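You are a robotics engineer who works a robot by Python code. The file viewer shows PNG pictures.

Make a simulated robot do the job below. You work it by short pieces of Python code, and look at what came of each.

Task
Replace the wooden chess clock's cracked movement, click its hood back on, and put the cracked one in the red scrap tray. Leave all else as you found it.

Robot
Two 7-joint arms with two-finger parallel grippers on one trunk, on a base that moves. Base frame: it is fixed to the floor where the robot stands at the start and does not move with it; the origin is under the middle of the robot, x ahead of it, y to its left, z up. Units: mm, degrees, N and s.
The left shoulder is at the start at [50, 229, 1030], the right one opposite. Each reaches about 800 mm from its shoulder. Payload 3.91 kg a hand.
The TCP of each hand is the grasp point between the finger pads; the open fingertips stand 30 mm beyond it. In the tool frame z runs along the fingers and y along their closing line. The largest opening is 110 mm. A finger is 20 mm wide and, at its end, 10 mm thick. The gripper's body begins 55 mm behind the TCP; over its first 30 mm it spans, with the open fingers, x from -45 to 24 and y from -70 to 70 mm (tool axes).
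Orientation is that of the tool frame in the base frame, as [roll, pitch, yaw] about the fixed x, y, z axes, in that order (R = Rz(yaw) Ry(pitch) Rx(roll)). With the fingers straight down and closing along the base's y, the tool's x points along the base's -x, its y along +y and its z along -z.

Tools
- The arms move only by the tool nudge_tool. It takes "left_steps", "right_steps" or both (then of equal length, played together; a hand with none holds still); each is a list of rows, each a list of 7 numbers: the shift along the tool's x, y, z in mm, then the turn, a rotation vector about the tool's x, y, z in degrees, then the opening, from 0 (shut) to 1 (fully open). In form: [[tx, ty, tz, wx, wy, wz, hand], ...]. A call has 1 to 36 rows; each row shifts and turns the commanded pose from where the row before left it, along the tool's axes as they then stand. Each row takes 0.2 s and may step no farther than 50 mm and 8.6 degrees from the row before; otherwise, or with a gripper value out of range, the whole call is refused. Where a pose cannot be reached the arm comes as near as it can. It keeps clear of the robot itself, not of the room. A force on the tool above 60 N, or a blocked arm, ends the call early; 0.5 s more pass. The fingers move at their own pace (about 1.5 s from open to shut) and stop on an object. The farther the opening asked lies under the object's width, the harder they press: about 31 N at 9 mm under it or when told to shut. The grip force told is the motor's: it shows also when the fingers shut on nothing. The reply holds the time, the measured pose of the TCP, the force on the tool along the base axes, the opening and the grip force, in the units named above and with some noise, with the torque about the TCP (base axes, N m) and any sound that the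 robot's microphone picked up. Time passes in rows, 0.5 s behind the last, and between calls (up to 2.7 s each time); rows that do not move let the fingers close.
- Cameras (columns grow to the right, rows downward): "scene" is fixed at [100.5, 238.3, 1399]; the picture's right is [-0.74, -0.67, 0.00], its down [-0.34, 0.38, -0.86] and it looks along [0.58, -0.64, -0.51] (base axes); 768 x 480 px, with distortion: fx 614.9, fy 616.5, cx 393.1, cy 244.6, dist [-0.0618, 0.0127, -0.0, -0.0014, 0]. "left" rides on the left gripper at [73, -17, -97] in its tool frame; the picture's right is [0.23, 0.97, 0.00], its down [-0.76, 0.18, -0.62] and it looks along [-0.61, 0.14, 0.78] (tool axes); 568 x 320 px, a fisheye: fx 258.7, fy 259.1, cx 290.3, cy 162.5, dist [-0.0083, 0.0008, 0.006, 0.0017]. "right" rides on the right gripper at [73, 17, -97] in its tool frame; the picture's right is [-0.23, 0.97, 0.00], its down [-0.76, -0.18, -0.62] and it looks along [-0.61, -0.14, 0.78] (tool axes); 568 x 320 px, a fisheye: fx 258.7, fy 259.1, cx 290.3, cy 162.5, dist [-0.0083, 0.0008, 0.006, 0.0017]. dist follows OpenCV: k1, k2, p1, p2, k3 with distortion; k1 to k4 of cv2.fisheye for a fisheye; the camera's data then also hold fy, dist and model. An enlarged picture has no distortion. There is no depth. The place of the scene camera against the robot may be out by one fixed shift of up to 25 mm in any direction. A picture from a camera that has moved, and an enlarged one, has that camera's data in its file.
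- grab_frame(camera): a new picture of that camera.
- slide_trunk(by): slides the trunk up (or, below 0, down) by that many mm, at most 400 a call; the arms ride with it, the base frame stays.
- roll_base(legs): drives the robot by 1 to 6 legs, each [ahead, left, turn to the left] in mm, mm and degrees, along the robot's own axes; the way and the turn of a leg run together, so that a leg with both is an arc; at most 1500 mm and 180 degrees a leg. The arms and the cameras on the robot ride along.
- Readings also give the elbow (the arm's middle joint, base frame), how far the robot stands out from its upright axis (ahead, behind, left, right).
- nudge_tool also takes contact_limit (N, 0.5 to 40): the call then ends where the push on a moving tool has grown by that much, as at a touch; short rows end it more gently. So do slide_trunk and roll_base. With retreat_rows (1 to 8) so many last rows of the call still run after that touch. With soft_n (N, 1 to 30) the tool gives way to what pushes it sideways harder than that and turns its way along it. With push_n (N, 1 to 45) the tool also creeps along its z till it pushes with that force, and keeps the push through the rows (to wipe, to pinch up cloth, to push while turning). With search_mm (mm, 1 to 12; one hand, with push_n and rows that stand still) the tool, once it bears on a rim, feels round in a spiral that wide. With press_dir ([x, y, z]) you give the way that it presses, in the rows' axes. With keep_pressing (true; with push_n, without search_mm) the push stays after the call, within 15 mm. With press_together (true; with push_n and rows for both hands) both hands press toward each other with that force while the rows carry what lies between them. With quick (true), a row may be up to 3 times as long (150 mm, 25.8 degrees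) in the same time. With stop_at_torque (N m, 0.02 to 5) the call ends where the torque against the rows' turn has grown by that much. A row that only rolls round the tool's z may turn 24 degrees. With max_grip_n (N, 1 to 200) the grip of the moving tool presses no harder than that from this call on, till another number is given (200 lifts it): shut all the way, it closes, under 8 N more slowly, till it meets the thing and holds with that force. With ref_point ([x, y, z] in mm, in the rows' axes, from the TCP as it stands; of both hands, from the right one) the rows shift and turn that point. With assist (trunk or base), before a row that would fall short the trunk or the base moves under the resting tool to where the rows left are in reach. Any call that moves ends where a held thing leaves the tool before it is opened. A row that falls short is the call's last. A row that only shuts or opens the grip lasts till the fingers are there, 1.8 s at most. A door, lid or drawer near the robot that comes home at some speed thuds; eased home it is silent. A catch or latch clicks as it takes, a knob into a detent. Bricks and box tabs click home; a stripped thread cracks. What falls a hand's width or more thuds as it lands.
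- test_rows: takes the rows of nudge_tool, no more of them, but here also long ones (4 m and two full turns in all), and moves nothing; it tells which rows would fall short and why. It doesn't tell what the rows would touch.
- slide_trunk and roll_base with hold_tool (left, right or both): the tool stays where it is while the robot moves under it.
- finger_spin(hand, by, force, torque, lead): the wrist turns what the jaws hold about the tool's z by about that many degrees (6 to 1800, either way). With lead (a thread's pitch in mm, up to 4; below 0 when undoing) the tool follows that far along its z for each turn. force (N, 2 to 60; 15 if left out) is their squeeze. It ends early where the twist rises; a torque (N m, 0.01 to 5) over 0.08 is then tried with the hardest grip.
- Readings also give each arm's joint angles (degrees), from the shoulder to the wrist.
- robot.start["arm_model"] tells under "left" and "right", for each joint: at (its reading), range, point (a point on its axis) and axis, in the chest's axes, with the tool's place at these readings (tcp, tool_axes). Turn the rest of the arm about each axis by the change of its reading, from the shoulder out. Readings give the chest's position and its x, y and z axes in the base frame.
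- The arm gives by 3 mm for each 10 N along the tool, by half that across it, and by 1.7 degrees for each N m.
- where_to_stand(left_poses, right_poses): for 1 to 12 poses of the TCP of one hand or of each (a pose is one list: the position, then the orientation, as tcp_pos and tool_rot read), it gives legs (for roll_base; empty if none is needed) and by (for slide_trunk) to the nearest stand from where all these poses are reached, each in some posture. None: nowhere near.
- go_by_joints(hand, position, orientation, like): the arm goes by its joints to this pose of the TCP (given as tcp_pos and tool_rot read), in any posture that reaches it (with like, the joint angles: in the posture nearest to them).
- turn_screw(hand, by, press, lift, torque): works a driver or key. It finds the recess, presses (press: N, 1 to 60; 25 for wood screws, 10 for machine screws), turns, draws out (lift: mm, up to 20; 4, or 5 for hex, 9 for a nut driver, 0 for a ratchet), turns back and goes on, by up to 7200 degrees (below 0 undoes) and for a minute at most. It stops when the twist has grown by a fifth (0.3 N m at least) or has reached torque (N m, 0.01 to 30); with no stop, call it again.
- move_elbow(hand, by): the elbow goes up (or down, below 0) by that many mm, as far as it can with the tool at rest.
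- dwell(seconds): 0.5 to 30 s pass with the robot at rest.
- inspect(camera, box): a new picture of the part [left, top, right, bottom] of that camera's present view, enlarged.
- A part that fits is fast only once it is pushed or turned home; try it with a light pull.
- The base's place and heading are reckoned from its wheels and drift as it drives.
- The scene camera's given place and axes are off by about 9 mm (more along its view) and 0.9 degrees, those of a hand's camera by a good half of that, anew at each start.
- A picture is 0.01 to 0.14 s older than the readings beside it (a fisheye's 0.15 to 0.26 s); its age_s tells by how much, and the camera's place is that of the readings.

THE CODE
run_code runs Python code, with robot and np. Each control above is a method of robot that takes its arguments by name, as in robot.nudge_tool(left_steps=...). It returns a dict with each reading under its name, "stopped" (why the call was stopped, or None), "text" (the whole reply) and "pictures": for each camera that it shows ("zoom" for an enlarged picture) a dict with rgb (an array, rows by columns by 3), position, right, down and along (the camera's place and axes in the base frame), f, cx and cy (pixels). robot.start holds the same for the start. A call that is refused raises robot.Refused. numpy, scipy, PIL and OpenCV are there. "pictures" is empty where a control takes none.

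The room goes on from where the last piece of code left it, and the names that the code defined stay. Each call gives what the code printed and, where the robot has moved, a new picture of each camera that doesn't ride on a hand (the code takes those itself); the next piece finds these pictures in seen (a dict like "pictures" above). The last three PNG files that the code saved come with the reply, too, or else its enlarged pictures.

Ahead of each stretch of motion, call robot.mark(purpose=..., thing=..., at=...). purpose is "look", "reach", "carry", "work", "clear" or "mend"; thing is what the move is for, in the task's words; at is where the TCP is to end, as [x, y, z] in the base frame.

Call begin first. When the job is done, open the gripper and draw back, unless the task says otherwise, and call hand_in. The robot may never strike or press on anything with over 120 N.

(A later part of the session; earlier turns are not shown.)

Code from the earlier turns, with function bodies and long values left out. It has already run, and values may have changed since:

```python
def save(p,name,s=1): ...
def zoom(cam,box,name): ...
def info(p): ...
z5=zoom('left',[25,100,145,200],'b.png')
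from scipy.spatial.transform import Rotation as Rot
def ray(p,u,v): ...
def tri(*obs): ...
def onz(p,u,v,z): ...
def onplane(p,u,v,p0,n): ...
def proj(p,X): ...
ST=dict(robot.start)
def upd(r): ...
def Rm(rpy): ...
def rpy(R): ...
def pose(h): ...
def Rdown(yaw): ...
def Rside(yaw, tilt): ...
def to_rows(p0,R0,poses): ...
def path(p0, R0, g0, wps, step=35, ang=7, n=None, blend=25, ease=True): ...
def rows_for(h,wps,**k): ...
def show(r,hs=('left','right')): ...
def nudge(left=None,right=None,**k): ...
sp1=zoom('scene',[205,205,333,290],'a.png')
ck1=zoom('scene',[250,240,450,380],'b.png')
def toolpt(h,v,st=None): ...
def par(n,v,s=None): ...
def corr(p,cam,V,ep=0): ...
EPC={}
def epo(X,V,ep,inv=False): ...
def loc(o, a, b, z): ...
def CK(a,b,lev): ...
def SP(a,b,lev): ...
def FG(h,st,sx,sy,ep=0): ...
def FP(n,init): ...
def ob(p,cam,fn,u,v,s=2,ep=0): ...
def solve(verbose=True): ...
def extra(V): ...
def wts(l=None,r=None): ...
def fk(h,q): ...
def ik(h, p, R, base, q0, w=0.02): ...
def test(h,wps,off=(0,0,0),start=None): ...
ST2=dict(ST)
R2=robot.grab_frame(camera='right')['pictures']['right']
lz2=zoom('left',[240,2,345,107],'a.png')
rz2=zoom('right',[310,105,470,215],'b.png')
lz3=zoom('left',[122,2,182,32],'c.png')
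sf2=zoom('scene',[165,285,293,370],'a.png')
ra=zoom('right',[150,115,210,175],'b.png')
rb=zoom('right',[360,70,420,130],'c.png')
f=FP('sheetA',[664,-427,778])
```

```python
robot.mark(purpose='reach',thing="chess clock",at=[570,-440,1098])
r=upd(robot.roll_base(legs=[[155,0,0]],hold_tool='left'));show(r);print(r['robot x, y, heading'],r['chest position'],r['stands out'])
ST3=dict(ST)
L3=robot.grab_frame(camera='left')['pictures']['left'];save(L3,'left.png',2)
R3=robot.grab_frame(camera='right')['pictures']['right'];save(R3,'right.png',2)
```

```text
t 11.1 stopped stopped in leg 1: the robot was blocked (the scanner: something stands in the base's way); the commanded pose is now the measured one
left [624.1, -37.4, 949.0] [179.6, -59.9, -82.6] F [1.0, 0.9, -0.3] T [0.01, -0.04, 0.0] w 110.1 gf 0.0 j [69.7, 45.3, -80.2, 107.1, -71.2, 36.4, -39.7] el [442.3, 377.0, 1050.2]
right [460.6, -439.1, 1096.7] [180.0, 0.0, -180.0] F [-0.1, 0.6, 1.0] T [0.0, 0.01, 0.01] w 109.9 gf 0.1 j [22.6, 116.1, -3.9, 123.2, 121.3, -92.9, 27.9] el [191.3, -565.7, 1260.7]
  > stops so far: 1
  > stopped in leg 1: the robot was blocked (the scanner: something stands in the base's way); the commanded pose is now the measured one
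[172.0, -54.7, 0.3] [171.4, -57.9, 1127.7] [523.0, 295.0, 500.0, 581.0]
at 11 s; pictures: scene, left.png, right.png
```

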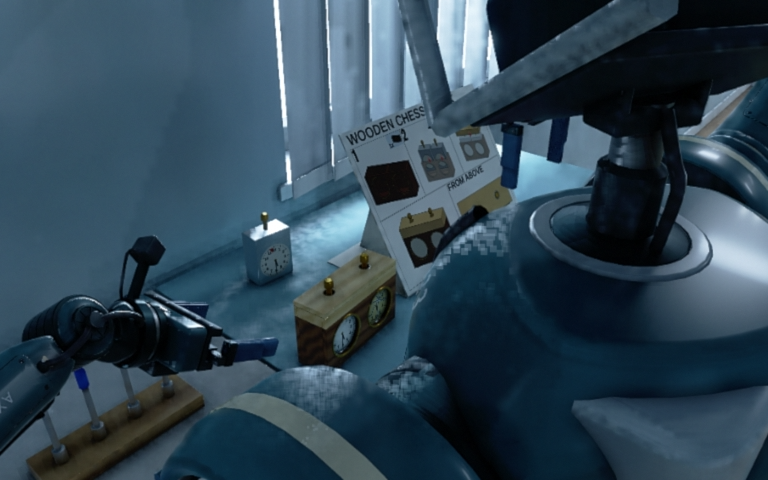

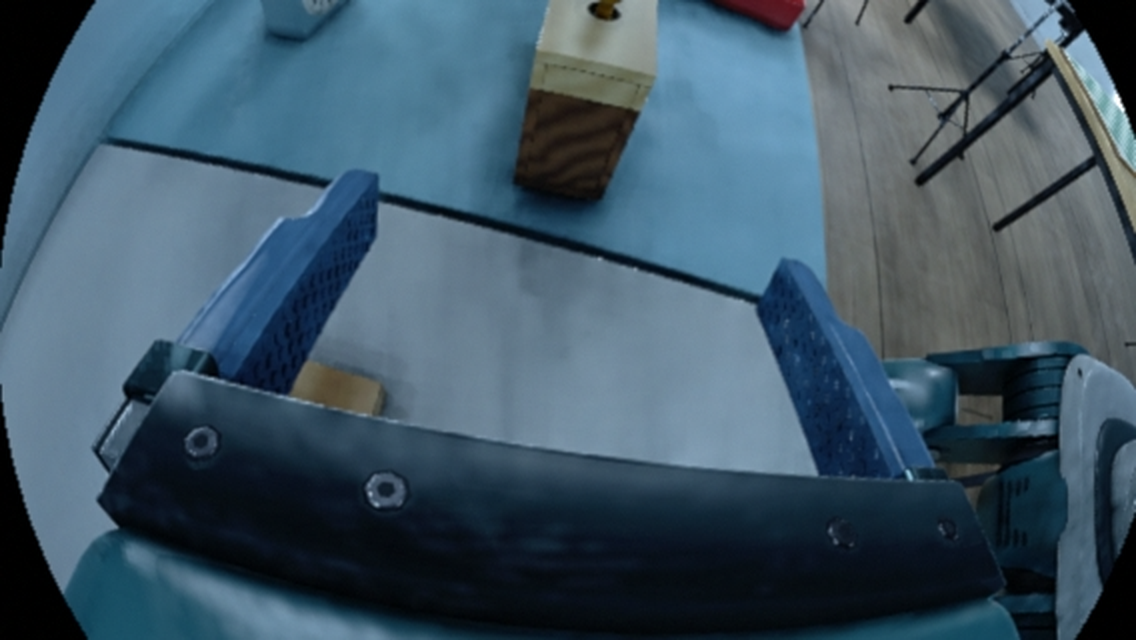

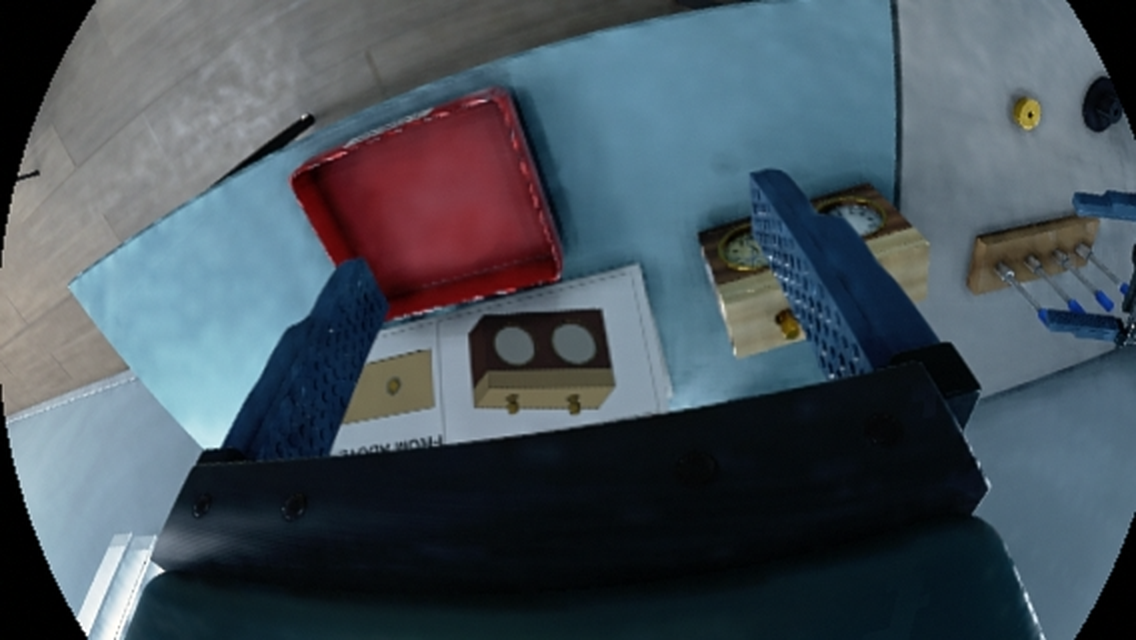

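```python
def test2(h,wps,base):
    # same poses relative to the chest as if the base stood at base=(x,y,heading,chest z)
    c=np.array(ST['chest position']);h0=ST['robot x, y, heading'][2]
    Q=Rot.from_euler('z',h0-base[2],degrees=True);o=np.array([base[0],base[1],base[3]])
    return test(h,[(Q.apply(np.array(p,float)-o)+c,Q*R) for p,R in wps])
RC=Rdown(98);RS=Rdown(86.6);RL=Rside(98,30)
route=[([654,-272,990],RC),([654,-272,900],RC),([654,-272,960],RC),([545,-385,950],RC),([545,-385,812],RC),([560,-370,950],RC),([660,-315,960],RC),([660,-315,890],RC),([660,-315,1010],RC),([560,-450,1000],RC),([555,-590,890],RC),([555,-590,970],RC),([620,-310,1000],RC),([900,-308,970],RS),([900,-308,880],RS),([900,-308,1000],RS),([660,-315,1010],RC),([660,-315,890],RC),([660,-315,960],RC),([545,-385,950],RC),([545,-385,812],RC)]
lroute=[([625,-40,949],RL),([635,-130,850],RL),([643,-195,822],RL)]
for base in ((168,-58,30,1128),(168,-110,25,1128),(168,-110,30,1128),(168,-160,30,1128),(165,-160,35,1128),(168,-160,25,1128),(168,-160,30,1090),(168,-200,35,1128)):
    print(base,'\n  R:',test2('right',route,base)[:230],'\n  L:',test2('left',lroute,base)[:230])
    print('   ',ik('left',[643,-195,822],RL,base,np.array(ST['left_joint angles'])),ik('right',[900,-308,880],RS,base,np.array([-20,110,10,70,120,-80,-60.])))
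```

```text
(168, -58, 30, 1128) 
  R: every row is in reach 
  L: left hand would fall short: row 3 (row 3: joint 2 at its end (1 is at the shoulder); short by 35.0 mm and 0.0 degrees; the last pose is in reach with the trunk moved by -150.0 mm; with assist the robot looks for a place from which
    (array([ 58. , -20. , -90. ,  52.1, -67.3,  36.5, -66.8]), 27.9, array([368.1, 177.8, 977.1])) (array([-63. , 137.1,   0.1,  53.2, 158.7, -56.4, -84.9]), 14.4, array([ 614.4, -308.5, 1213.2]))
(168, -110, 25, 1128) 
  R: every row is in reach 
  L: every row is in reach
    (array([ 57.8, -12.9, -82.6,  51.7, -68.4,  44.8, -69.8]), 0.0, array([383.5, 145.2, 971.3])) (array([-63. , 144. ,   9.2,  59. , 151.2, -52.3, -74.5]), 33.0, array([ 598.2, -360.3, 1225.1]))
(168, -110, 30, 1128) 
  R: every row is in reach 
  L: every row is in reach
    (array([ 60.7, -20. , -89.6,  44.1, -57.5,  45.1, -76.7]), 1.8, array([374.2, 129.3, 989.1])) (array([-63. , 142.5,   0.1,  56.2, 160.7, -54.5, -80.2]), 16.0, array([ 617.8, -332.4, 1221.9]))
(168, -160, 30, 1128) 
  R: every row is in reach 
  L: every row is in reach
    (array([ 58. , -13.4, -81. ,  48.7, -66. ,  51.1, -75.9]), 0.0, array([361.9, 111.2, 973.2])) (array([-63. , 144. ,   6.9,  58.9, 153.6, -53.5, -71.7]), 21.0, array([ 618.4, -372.6, 1224.8]))
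(165, -160, 35, 1128) 
  R: right hand would fall short: row 4, 5, 20, 21 (row 4: joint 4 at its end (1 is at the shoulder); short by 16.0 mm and 0.0 degrees; another posture of the arm reaches the last pose; with assist the robot looks for a place from whic 
  L: every row is in reach
    (array([ 61.7, -20. , -89.8,  41.8, -53.9,  50.2, -82.2]), 5.8, array([351.4,  97.7, 993.2])) (array([-63. , 141. ,   0.2,  56.2, 159.9, -55.9, -76.1]), 6.7, array([ 632.5, -350.3, 1219.5]))
(168, -160, 25, 1128) 
  R: every row is in reach 
  L: every row is in reach
    (array([ 58.2,  -5.6, -81.4,  57. , -66.9,  47.2, -71.4]), 0.0, array([375.1, 134.3, 968.9])) (array([-63. , 144. ,  16.9,  62.7, 142.5, -51.4, -65.4]), 41.5, array([ 598.3, -407.9, 1226.3]))
(168, -160, 30, 1090) 
  R: every row is in reach 
  L: every row is in reach
    (array([ 61.9, -11.3, -81.4,  55.1, -66.1,  50.6, -69.3]), 0.0, array([367.4, 127.2, 951.5])) (array([-63. , 144. ,  10.5,  52.7, 151.8, -62.6, -71.9]), 8.2, array([ 618.4, -371.4, 1187.3]))
(168, -200, 35, 1128) 
  R: right hand would fall short: row 4, 5, 6, 20, 21 (row 4: joint 4 at its end (1 is at the shoulder); short by 30.0 mm and 0.0 degrees; another posture of the arm reaches the last pose; with assist the robot looks for a place from w 
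  L: every row is in reach
    (array([ 58.6, -16.7, -79.5,  41.9, -64. ,  57.7, -82.4]), 0.0, array([344.7,  71.3, 979.2])) (array([-63. , 144. ,   2.7,  58.3, 158.2, -54.6, -71. ]), 9.8, array([ 635.3, -373.9, 1224.3]))
at 11 s; pictures: scene
```

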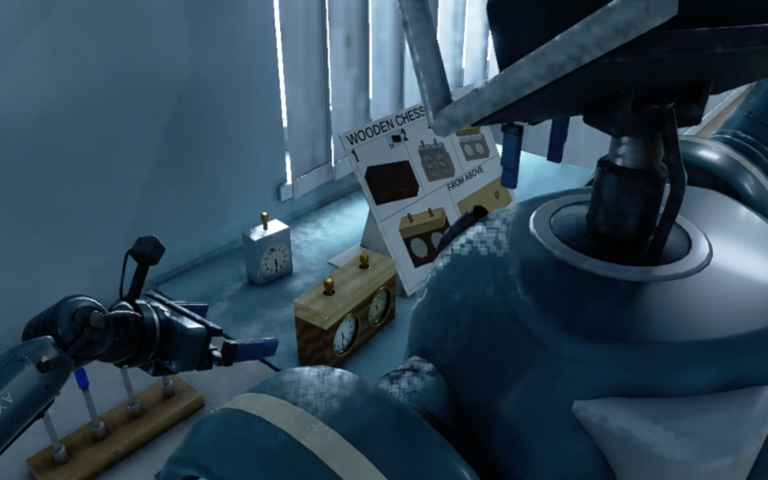

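```python
base=(161,-135,28,1128)
route2=[(np.array(p)+([8,0,0] if p[0]>800 else [0,0,0]),R) for p,R in route]
a=test2('right',route2,base);b=test2('left',lroute+[([645,-205,818],RL)],base);print(a,'|',b)
if a.startswith('every') and b.startswith('every'):
    robot.mark(purpose='reach',thing="chess clock",at=[596,-335,1097])
    r=upd(robot.roll_base(legs=[[-10,-77,0],[0,0,27.7]],hold_tool='left'));show(r);print(r['robot x, y, heading'],r['chest position'],r['stands out'])
    ST4=dict(ST)
    L4=robot.grab_frame(camera='left')['pictures']['left'];save(L4,'left.png',2)
    R4=robot.grab_frame(camera='right')['pictures']['right'];save(R4,'right.png',2)
```

```text
every row is in reach | every row is in reach
t 17.4 stopped None
left [624.6, -35.7, 948.4] [179.7, -59.9, -82.5] F [-0.2, -0.1, 0.3] T [-0.01, 0.0, 0.0] w 110.1 gf 0.0 j [71.3, 11.4, -76.7, 73.3, -58.3, 59.6, -65.2] el [335.9, 264.1, 1033.7]
right [598.5, -336.9, 1097.1] [-180.0, 0.0, -151.8] F [-0.1, 0.0, 0.0] T [-0.01, 0.01, 0.0] w 109.9 gf 0.0 j [22.6, 116.1, -3.8, 123.1, 121.4, -93.0, 27.8] el [417.0, -573.0, 1260.0]
  > stops so far: 1
[163.0, -133.5, 28.2] [162.3, -136.1, 1128.2] [569.0, 295.0, 339.0, 581.0]
at 17 s; pictures: scene, left.png, right.png
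```

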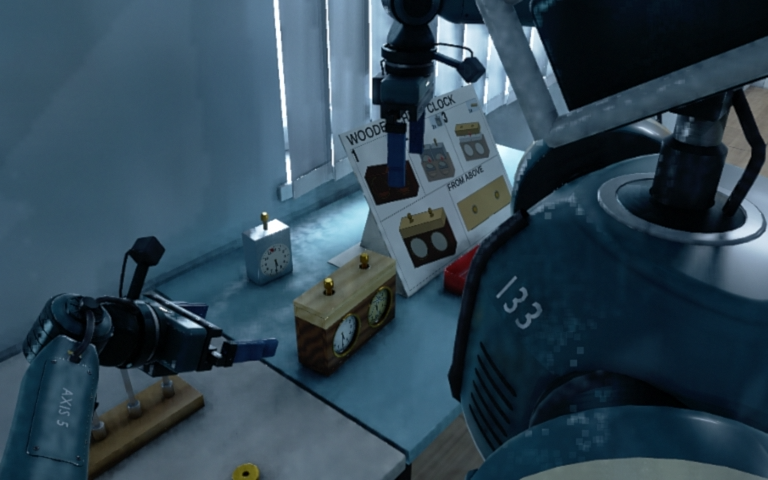

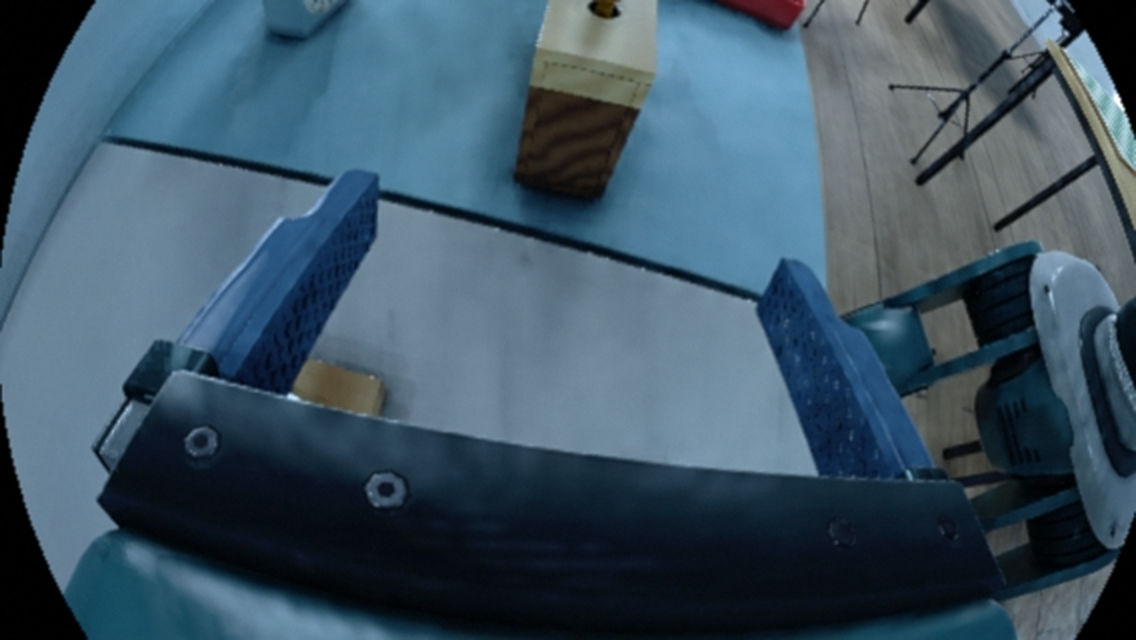

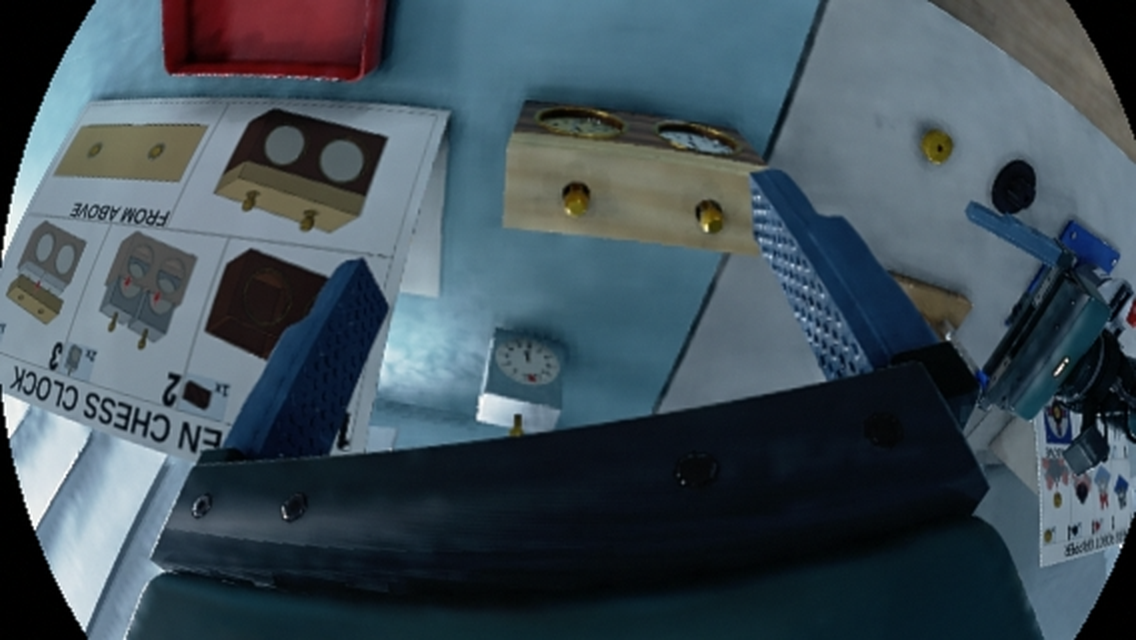

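```python
rz4=zoom('right',[243,30,393,145],'a.png')
rs4=zoom('right',[228,155,292,219],'b.png')
lz4=zoom('left',[240,2,345,107],'c.png')
```

```text
at 17 s; pictures: a.png, b.png, c.png
```

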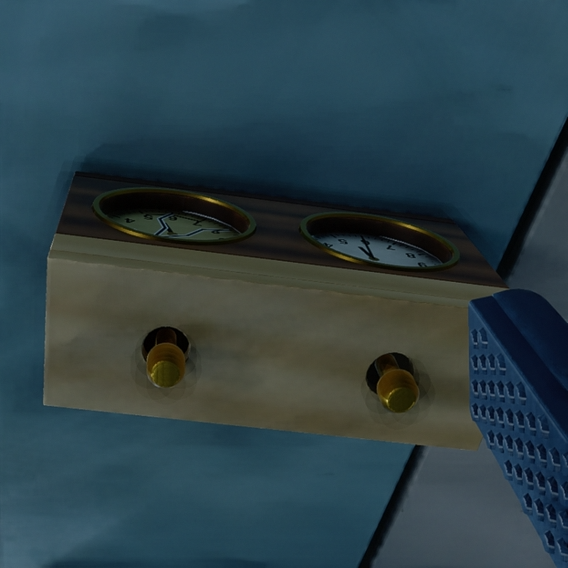

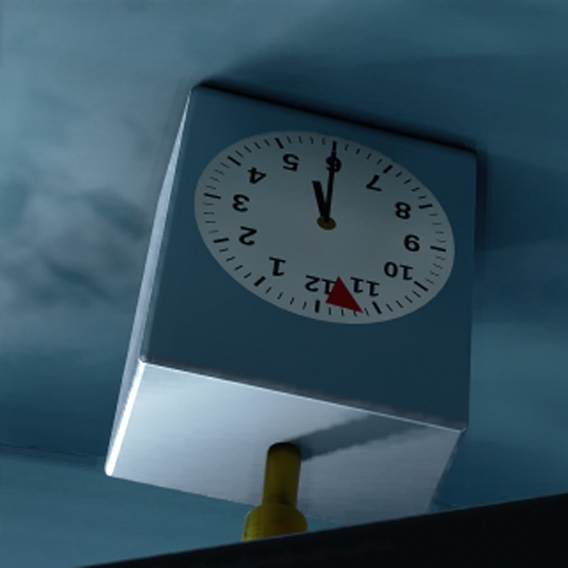

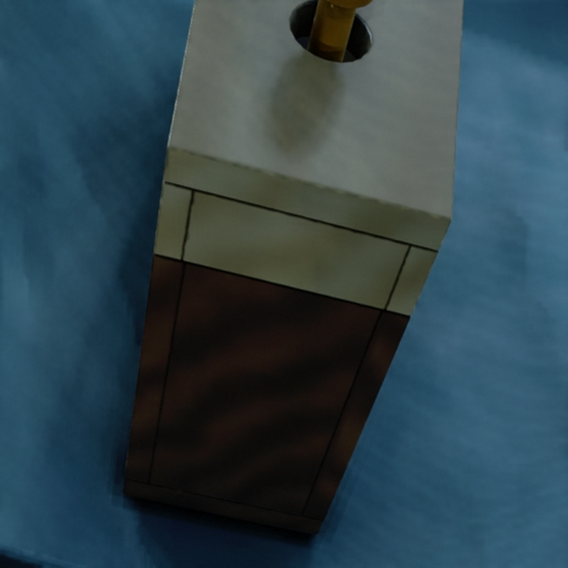

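```python
sh4=zoom('scene',[395,105,475,190],'a.png')
sf4=zoom('scene',[165,285,293,370],'b.png')
sh5=zoom('scene',[440,110,520,225],'c.png')
```

```text
at 17 s; pictures: a.png, b.png, c.png
```

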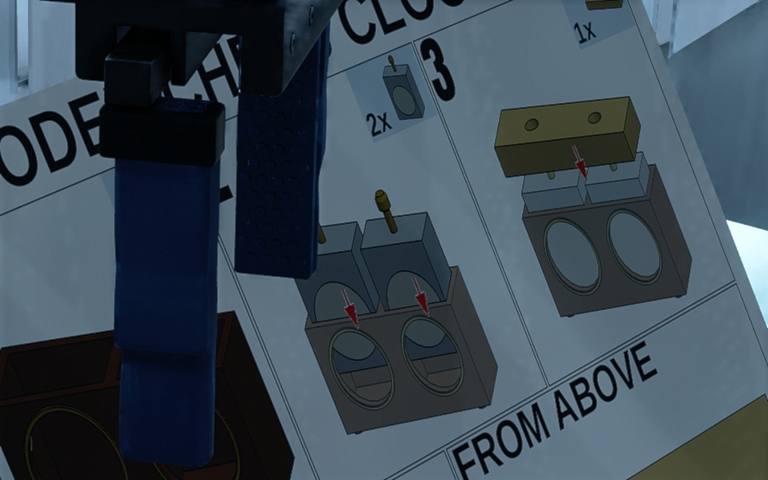

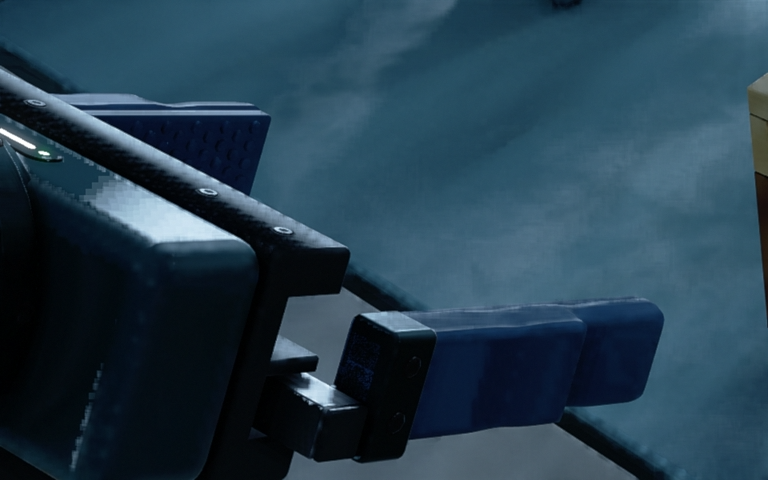

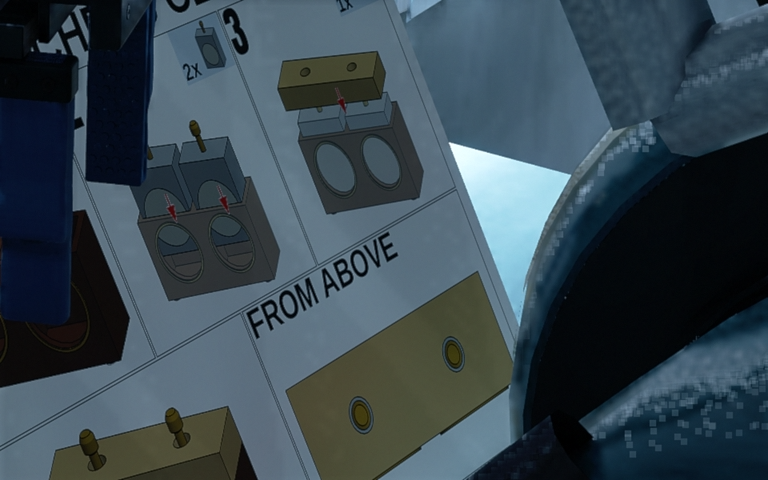

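```python
EPC[2]=np.array([162,-136,0.]);par('ep2',[0,0,0],[4,4,0.5])
for (a,b,l),(u,v) in {(1,1,2):(168,148),(-1,1,2):(451,219),(1,1,1):(155,254),(-1,1,1):(410,316),(1,1,0):(125,494),(-1,1,0):(319,534)}.items(): ob(lz4,'left',CK(a,b,l),u,v,2.5,2)
for (a,b,l),(u,v) in {(-1,-1,0):(76,172),(-1,-1,1):(55,233),(-1,-1,2):(47,257),(1,-1,2):(43,405),(-1,1,0):(455,219),(-1,1,1):(509,289)}.items(): ob(rz4,'right',CK(a,b,l),u,v,2,2)
ob(rz4,'right',FP('holeR',0),166,346,2,2);ob(rz4,'right',FP('holeL',0),390,374,2,2);ob(rz4,'right',FP('knobR',0),165,374,2,2)
f=FP('knobL',[648,-229,911]);ob(rz4,'right',f,400,399,2,2);ob(ck1,'scene',f,311,138,2)
for (a,b,l),(u,v) in {(-1,-1,0):(192,86),(-1,1,0):(477,152),(-1,-1,1):(140,361),(-1,1,1):(468,429),(1,-1,1):(104,474)}.items(): ob(rs4,'right',SP(a,b,l),u,v,3,2)
ob(rs4,'right',FP('hub',0),326,222,3,2)
ob(R4,'right',FP('yel',0),470,74,0.7,2)
ob(sf4,'scene',FG('left',ST4,1,-1,2),271,115,5)
ob(sh4,'scene',FG('right',ST4,-1,-1,2),235,271,5);ob(sh4,'scene',FG('right',ST4,1,-1,2),310,279,5)
V=solve()
def now(X): return epo(X,V,2,inv=True)
print('clock now',now(loc(V['clock'],0,0,V['cdim'][4])),V['clock'][2]-V['ep2'][2],'spare now',now(loc(V['spare'],0,0,V['sdim'][3])),V['spare'][2]-V['ep2'][2])
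```

```text
scene_t [-12.6, 16.96, -14.57] +- [2.1, 2.0, 2.6]
scene_r [0.84, 0.68, -0.56] +- [0.1, 0.1, 0.1]
left_t [-1.77, 2.38, 10.93] +- [0.5, 0.9, 1.2]
left_r [-0.21, 0.43, 0.39] +- [0.2, 0.1, 0.1]
right_t [6.89, 3.16, 3.63] +- [0.6, 0.8, 1.2]
right_r [-0.42, 0.35, 0.09] +- [0.1, 0.2, 0.1]
fing [9.63, 55.45, 28.49] +- [0.2, 0.4, 1.0]
clock [653.54, -271.12, 8.0] +- [0.7, 0.8, 0.2]
cdim [175.36, 57.44, 782.37, 867.53, 893.07] +- [0.6, 0.3, 1.0, 0.8, 0.8]
spare [895.45, -306.28, -3.03] +- [1.6, 1.3, 0.4]
sdim [73.51, 41.28, 781.39, 874.05] +- [0.5, 0.6, 1.4, 1.3]
yel [547.03, 5.0, 797.57] +- [0.8, 0.7, 1.4]
lab1 [467.31, -548.08, 817.02] +- [2.1, 2.3, 2.6]
lab2 [466.66, -547.71, 796.0] +- [2.1, 2.3, 2.7]
rk [681.46, 170.43, 808.65] +- [4.1, 3.7, 3.8]
knobR [659.39, -313.57, 914.37] +- [1.0, 1.0, 1.1]
ep1 [0.05, -2.61, 0.31] +- [0.6, 1.4, 0.1]
hub [873.78, -304.97, 820.83] +- [1.7, 1.4, 1.4]
holeR [658.63, -313.39, 894.27] +- [1.0, 1.0, 1.1]
holeL [647.39, -227.58, 893.89] +- [0.8, 0.9, 0.9]
sheetA [658.81, -419.57, 785.18] +- [2.6, 2.3, 2.9]
ep2 [0.76, 1.02, -0.03] +- [0.6, 1.4, 0.2]
knobL [646.99, -227.9, 914.56] +- [1.0, 0.9, 1.2]
rms 0.78 big [(87, (455, 219), [-6.7, 2.8]), (88, (509, 289), [-4.4, 0.8])]
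clock now [ 652.8 -271.9  893.1] 8.033046809480274 spare now [ 894.8 -306.9  874. ] -3.0063490532131447
at 17 s; pictures: none, as the robot has not moved
```

```python
CKP=np.array([652.8,-271.9,8.0]);ZC=867.5;ZH=893.0;ZT=781.0
RC=Rdown(98.0);RL=Rside(98.0,30)
def both(lw,rw,**k):
    n=max(len(rows_for('left',lw,**k)),len(rows_for('right',rw,**k)))
    return rows_for('left',lw,n=n,**k),rows_for('right',rw,n=n,**k)
PL=loc(CKP,0,84,822);zl=RL.apply([0,0,1])
PH=loc(CKP,0,0,975)
a,b=both([(PL-70*zl,RL,0.85),(PL,RL,0.85)],[(PH,RC,0.8)],step=22)
print(len(a),robot.test_rows(left_steps=a,right_steps=b)['text'])
robot.mark(purpose='reach',thing="chess clock's case and hood",at=PL.tolist())
r=nudge(left=a,right=b)
ST5=dict(ST)
L5=robot.grab_frame(camera='left')['pictures']['left'];save(L5,'left.png',2)
R5=robot.grab_frame(camera='right')['pictures']['right'];save(R5,'right.png',2)
print(PL,PH)
```

```text
12 every row is in reach
t 20.3 stopped None
left [640.1, -189.6, 822.0] [179.6, -60.0, -81.5] F [0.4, 0.6, 0.6] T [-0.01, 0.03, -0.02] w 92.9 gf 0.1 j [58.8, -13.6, -83.0, 48.9, -64.6, 48.3, -74.4] el [366.4, 130.3, 975.9]
right [652.1, -270.1, 972.6] [179.9, -0.1, -82.0] F [0.2, 0.1, -0.3] T [-0.03, -0.03, 0.0] w 87.8 gf 0.0 j [-24.2, 115.7, 18.9, 119.3, 107.5, -72.7, -33.7] el [512.4, -518.5, 1248.1]
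  > left joints allow a turn about the tool's z of: [100.0, -280.0]
  > right joints allow a turn about the tool's z of: [220.0, -140.0]
  > stops so far: 1
[ 641.1 -188.7  822. ] [ 652.8 -271.9  975. ]
at 20 s; pictures: scene, left.png, right.png
```

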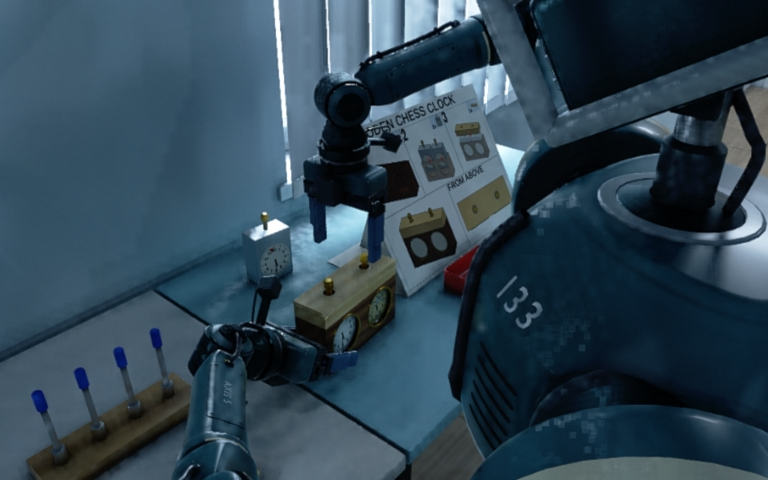

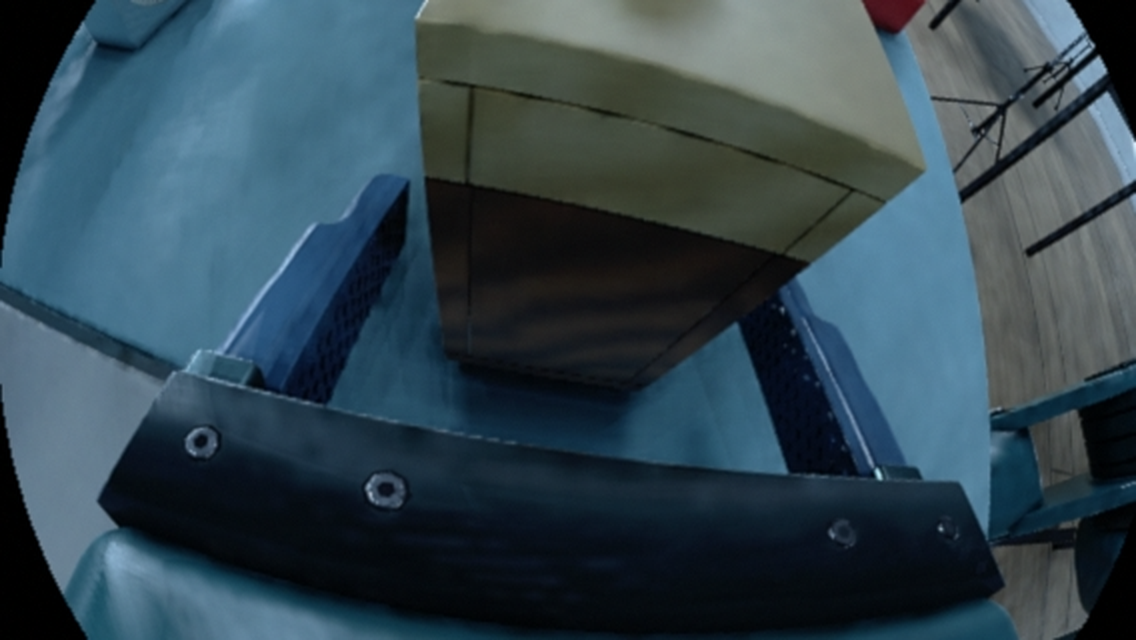

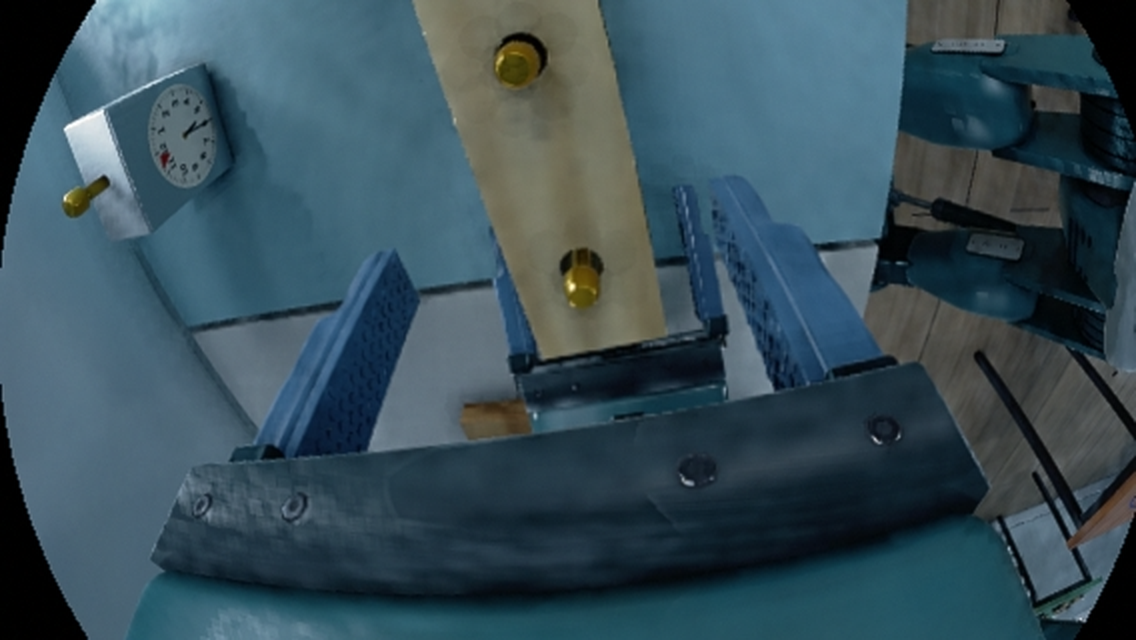

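```python
rz5=zoom('right',[190,4,375,189],'a.png')
rs5=zoom('right',[28,25,130,127],'b.png')
lz5=zoom('left',[200,4,470,204],'c.png');info(lz5)
def pr(p,cam,fn,ep=2): return proj(corr(p,cam,V,ep),fn(V))
for k in ((1,1,2),(-1,1,2),(1,1,1),(-1,1,1),(1,1,0),(-1,1,0)): print(k,pr(lz5,'left',CK(*k)),pr(L5,'left',CK(*k))*2,pr(rz5,'right',CK(*k)))
for n in ('holeR','holeL','knobR','knobL'):print(n,pr(rz5,'right',FP(n,0)))
for k in ((1,1,1),(-1,1,1),(1,-1,1),(-1,-1,1),(-1,-1,0),(-1,1,0)): print(k,pr(rs5,'right',SP(*k)))
```

```text
{'position': array([ 650.5, -140.5,  935. ]), 'right': array([-0.9, -0.2,  0.2]), 'down': array([-0.3,  0.9, -0.3]), 'along': array([-0.1, -0.4, -0.9]), 'f': 399.0, 'cx': 168.6, 'cy': 420.8, 'age_s': 0.203} (568, 568, 3)
(1, 1, 2) [ 27.3 136.5] [426.3  14.1] [259.9 535.3]
(-1, 1, 2) [496.1 265.3] [924.2 161.6] [417.3 507.5]
(1, 1, 1) [ 45.9 293.5] [431.  169.6] [263.4 491.4]
(-1, 1, 1) [363.5 362.5] [813.9 255.1] [408.4 464.4]
(1, 1, 0) [ 63.8 445.2] [448. 356.] [272. 384.]
(-1, 1, 0) [217.  469.9] [642.8 388.1] [386.8 360. ]
holeR [229.7 116.9]
holeL [309.8 422.1]
knobR [217.3 133.4]
knobL [311.4 459.7]
(1, 1, 1) [236.7 546. ]
(-1, 1, 1) [292.5 544. ]
(1, -1, 1) [124.9 425.6]
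(-1, -1, 1) [196.1 422.6]
(-1, -1, 0) [324.5 410.3]
(-1, 1, 0) [374.7 502.4]
at 20 s; pictures: a.png, b.png, c.png
```

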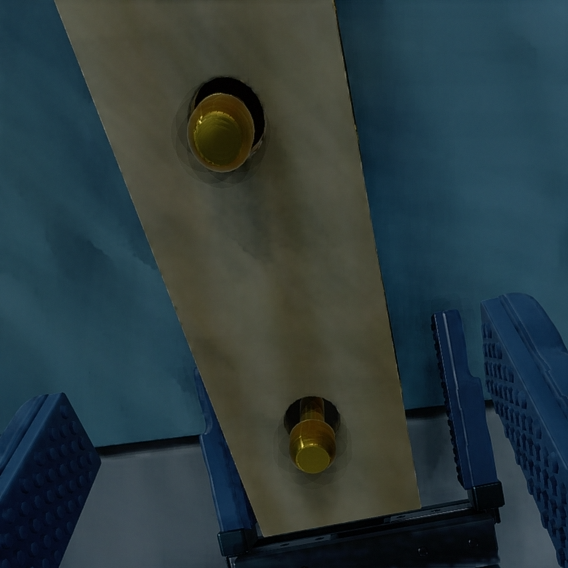

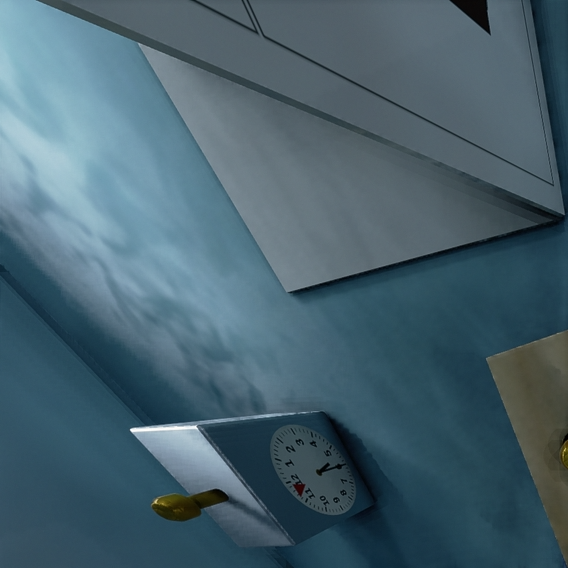

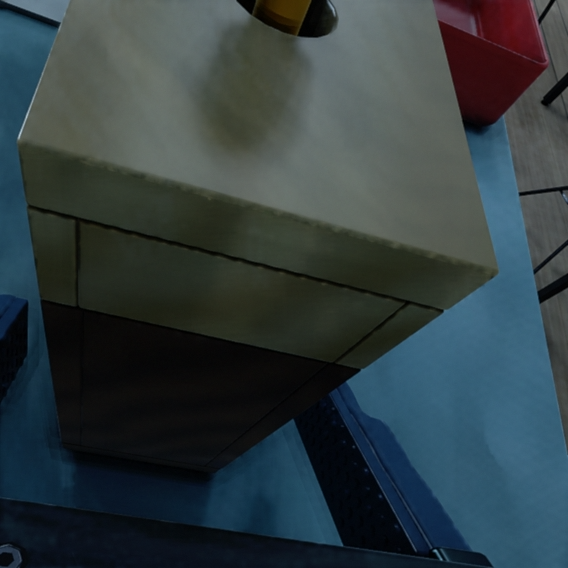

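```python
for (a,b,l),(u,v) in {(1,1,2):(18,142),(-1,1,2):(499,272),(1,1,1):(42,300),(-1,1,1):(360,369),(1,1,0):(62,446),(-1,1,0):(215,472)}.items(): ob(lz5,'left',CK(a,b,l),u,v,4,2)
for (a,b,l),(u,v) in {(1,1,2):(262,537),(-1,1,2):(421,509)}.items(): ob(rz5,'right',CK(a,b,l),u,v,2,2)
ob(rz5,'right',FP('holeR',0),229,116,3,2);ob(rz5,'right',FP('holeL',0),312,418,3,2);ob(rz5,'right',FP('knobR',0),217,135,3,2);ob(rz5,'right',FP('knobL',0),313,458,3,2)
for (a,b,l),(u,v) in {(1,1,1):(240,547),(-1,1,1):(295,545),(1,-1,1):(129,429),(-1,-1,1):(198,427),(-1,-1,0):(325,411),(-1,1,0):(375,504)}.items(): ob(rs5,'right',SP(a,b,l),u,v,1.5,2)
ob(rs5,'right',CK(1,-1,2),486,358,2,2)
V=solve(False)
print('clock now',now(loc(V['clock'],0,0,V['cdim'][4])),V['clock'][2]-V['ep2'][2],V['cdim'],'spare now',now(loc(V['spare'],0,0,V['sdim'][3])),V['spare'][2]-V['ep2'][2],V['sdim'],V['fing'])
c=now(loc(V['clock'],0,0,0));CKP=np.array([c[0],c[1],V['clock'][2]-V['ep2'][2]])
def inck(X,o=None):
    o=CKP if o is None else o
    d=np.array(X[:2])-o[:2];t=np.radians(o[2]);return np.array([d[0]*np.cos(t)+d[1]*np.sin(t),-d[0]*np.sin(t)+d[1]*np.cos(t),X[2]])
print('left in clock frame',inck(ST['left_tcp_pos']),'right',inck(ST['right_tcp_pos']))
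```

```text
clock now [ 652.5 -271.7  893.1] 7.980437566788185 [175.4  57.5 782.3 867.4 893.1] spare now [ 894.3 -306.8  873.6] -2.8980421127738794 [ 73.5  41.  781.1 873.6] [ 9.7 55.6 29.1]
left in clock frame [ -0.8  83.  822. ] right [ -0.1   1.6 972.6]
at 20 s; pictures: none, as the robot has not moved
```

```python
PHG=loc(CKP,0,0,900.5)
b=rows_for('right',[(PHG,RC,0.75)],step=15)
a=[[0,0,0,0,0,0,0.0] for _ in b]
robot.mark(purpose='reach',thing="hood",at=PHG.tolist())
r=nudge(left=a,right=b)
print(inck(ST['left_tcp_pos']),inck(ST['right_tcp_pos']))
z=zoom('scene',[270,220,420,390],'a.png')
R6=robot.grab_frame(camera='right')['pictures']['right'];save(R6,'right.png',2)
```

```text
t 22.0 stopped None
left [640.2, -189.1, 822.5] [179.9, -60.0, -81.5] F [2.5, 0.3, -0.8] T [-0.07, 0.02, -0.01] w 57.8 gf 30.5 j [58.8, -13.5, -83.0, 49.2, -64.7, 47.9, -74.1] el [363.8, 126.9, 975.7]
right [653.8, -273.1, 901.3] [-179.7, 0.1, -82.0] F [0.0, -0.3, -1.0] T [-0.02, 0.0, 0.01] w 82.8 gf 0.1 j [-35.7, 116.2, 16.9, 119.3, 99.2, -61.3, -30.9] el [531.1, -510.8, 1233.6]
  > left joints allow a turn about the tool's z of: [100.0, -280.0]
  > right joints allow a turn about the tool's z of: [220.0, -140.0]
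  > stops so far: 1
[ -0.7  83.5 822.5] [  1.1  -1.6 901.3]
at 22 s; pictures: scene, a.png, right.png
```

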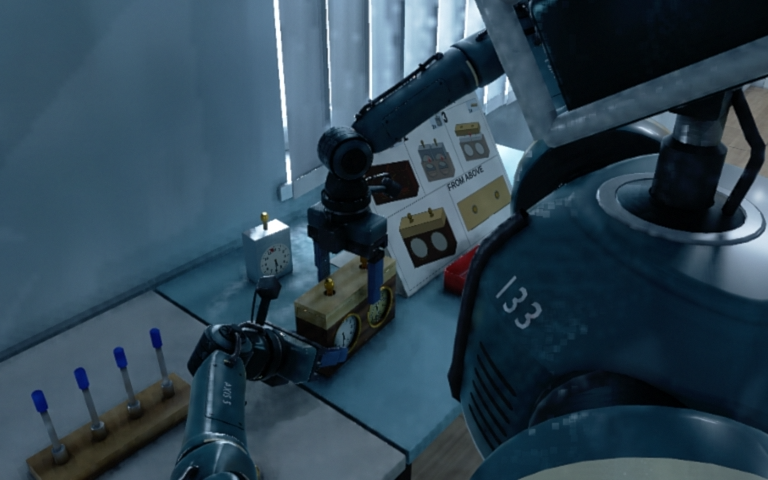

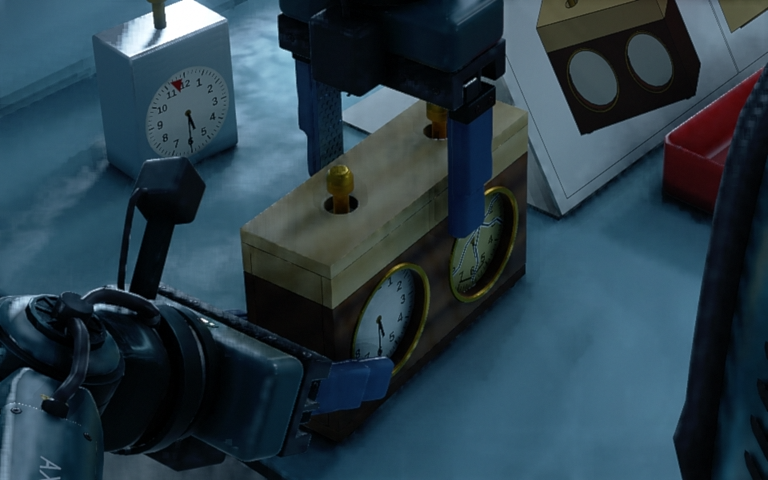

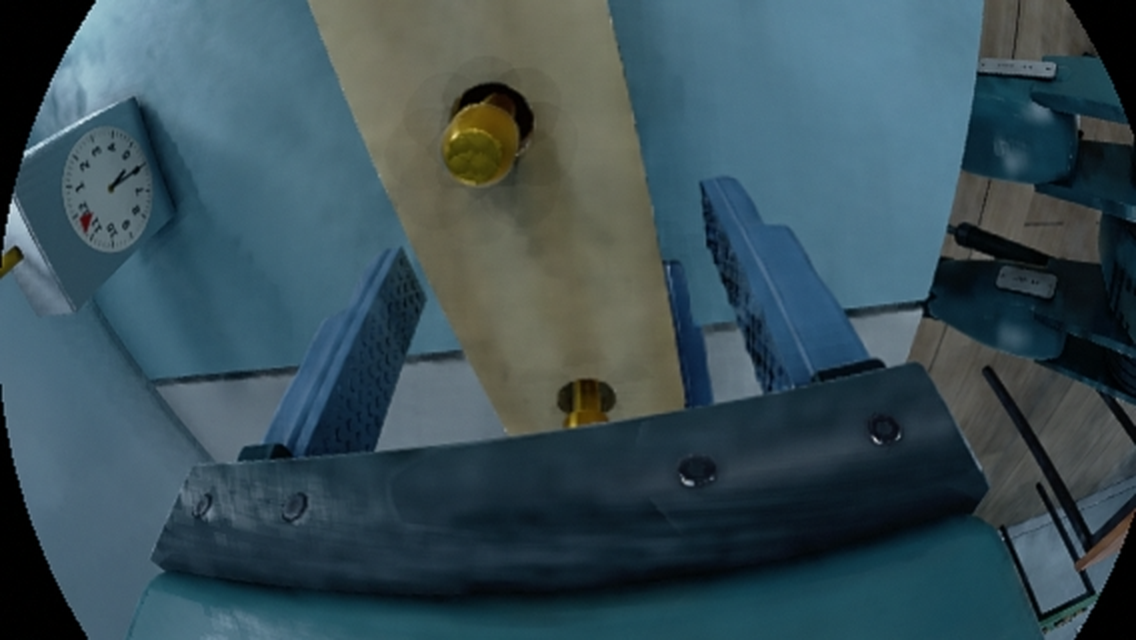

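```python
robot.mark(purpose='work',thing="hood",at=(PHG+[0,0,14]).tolist())
r=nudge(right=[[0,0,0,0,0,0,0.0]])
show(r,['left'])
HG=pose('right');print(inck(HG[0]))
rz6=zoom('right',[150,4,350,204],'a.png');ST6=dict(ST)
if 52<ST['right_grip_width']<60:
    r=nudge(right=[[0,0,-2,0,0,0,0.0]]*7);show(r,['left'])
    print(inck(ST['right_tcp_pos']))
    z=zoom('scene',[270,220,420,390],'b.png')
```

```text
t 23.3 stopped None
right [653.3, -272.6, 901.5] [-179.7, 0.1, -82.0] F [0.5, -0.3, 0.7] T [-0.01, -0.01, -0.01] w 57.6 gf 31.0 j [-35.7, 116.2, 17.0, 119.4, 99.2, -61.2, -30.8] el [531.1, -510.8, 1233.6]
  > right joints allow a turn about the tool's z of: [220.0, -140.0]
  > stops so far: 1
t 23.3 stopped None
left [640.1, -189.1, 822.5] [179.9, -60.0, -81.5] F [2.7, 0.7, 0.2] T [-0.02, -0.06, 0.13] w 57.8 gf 30.7 j [58.8, -13.4, -83.0, 49.3, -64.8, 47.9, -74.1] el [363.8, 126.9, 975.7]
  > right joints allow a turn about the tool's z of: [220.0, -140.0]
  > stops so far: 1
[  0.7  -1.  901.5]
t 25.0 stopped None
right [652.5, -272.2, 915.9] [-179.7, 0.1, -82.0] F [0.0, 0.5, -1.2] T [0.0, -0.03, 0.01] w 57.6 gf 30.8 j [-32.7, 115.6, 16.8, 119.8, 100.6, -63.7, -31.5] el [526.3, -516.2, 1232.5]
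  > right joints allow a turn about the tool's z of: [220.0, -140.0]
  > heard: pop
  > stops so far: 1
t 25.0 stopped None
left [639.2, -188.7, 821.5] [179.9, -60.0, -81.5] F [0.9, 0.3, -0.4] T [0.0, -0.03, 0.08] w 57.8 gf 30.7 j [58.8, -13.4, -83.1, 49.4, -64.8, 47.8, -74.0] el [363.8, 126.9, 975.7]
  > right joints allow a turn about the tool's z of: [220.0, -140.0]
  > heard: pop
  > stops so far: 1
[ -0.   -0.5 915.9]
at 25 s; pictures: scene, a.png, b.png
```

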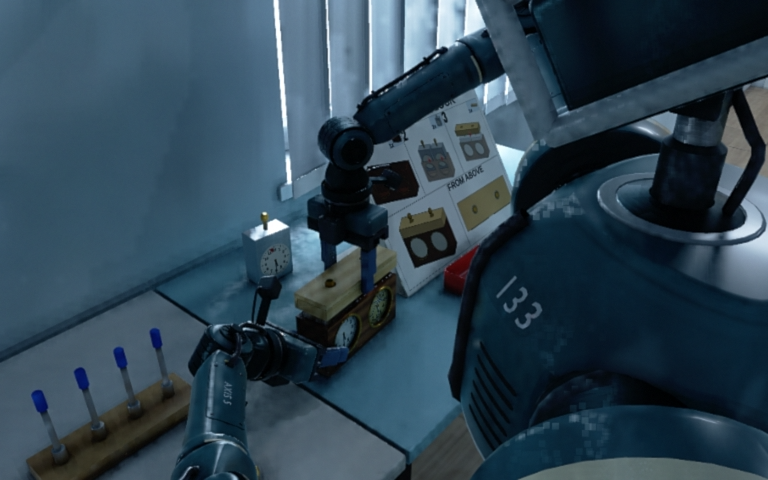

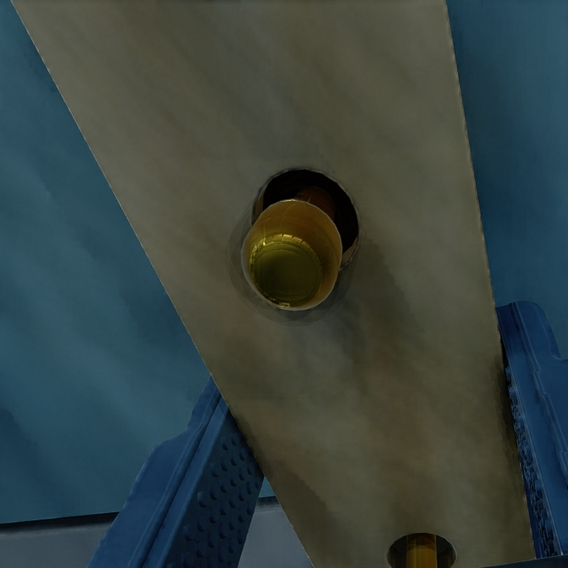

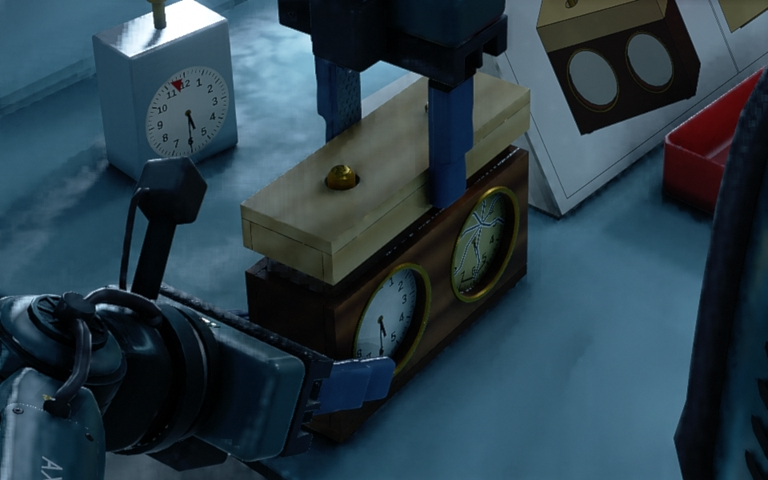

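```python
robot.mark(purpose='carry',thing="hood",at=(PHG+[0,0,66]).tolist())
r=nudge(right=[[0,0,-d,0,0,0,0.0] for d in (4,8,10,10,10,6,3)])
print(inck(ST['right_tcp_pos']))
ST7=dict(ST)
z7=zoom('scene',[270,200,420,370],'a.png')
L7=robot.grab_frame(camera='left')['pictures']['left'];save(L7,'left.png',2)
R7=robot.grab_frame(camera='right')['pictures']['right'];save(R7,'right.png',2)
```

```text
t 26.7 stopped None
right [652.2, -273.7, 967.1] [-179.7, 0.1, -82.0] F [0.5, -0.7, -0.7] T [0.01, 0.01, 0.01] w 57.6 gf 30.7 j [-23.9, 114.9, 17.9, 119.9, 106.2, -72.0, -33.5] el [509.4, -527.9, 1241.6]
  > right joints allow a turn about the tool's z of: [220.0, -140.0]
  > stops so far: 1
[ -0.5  -2.  967.1]
at 27 s; pictures: scene, a.png, left.png, right.png
```

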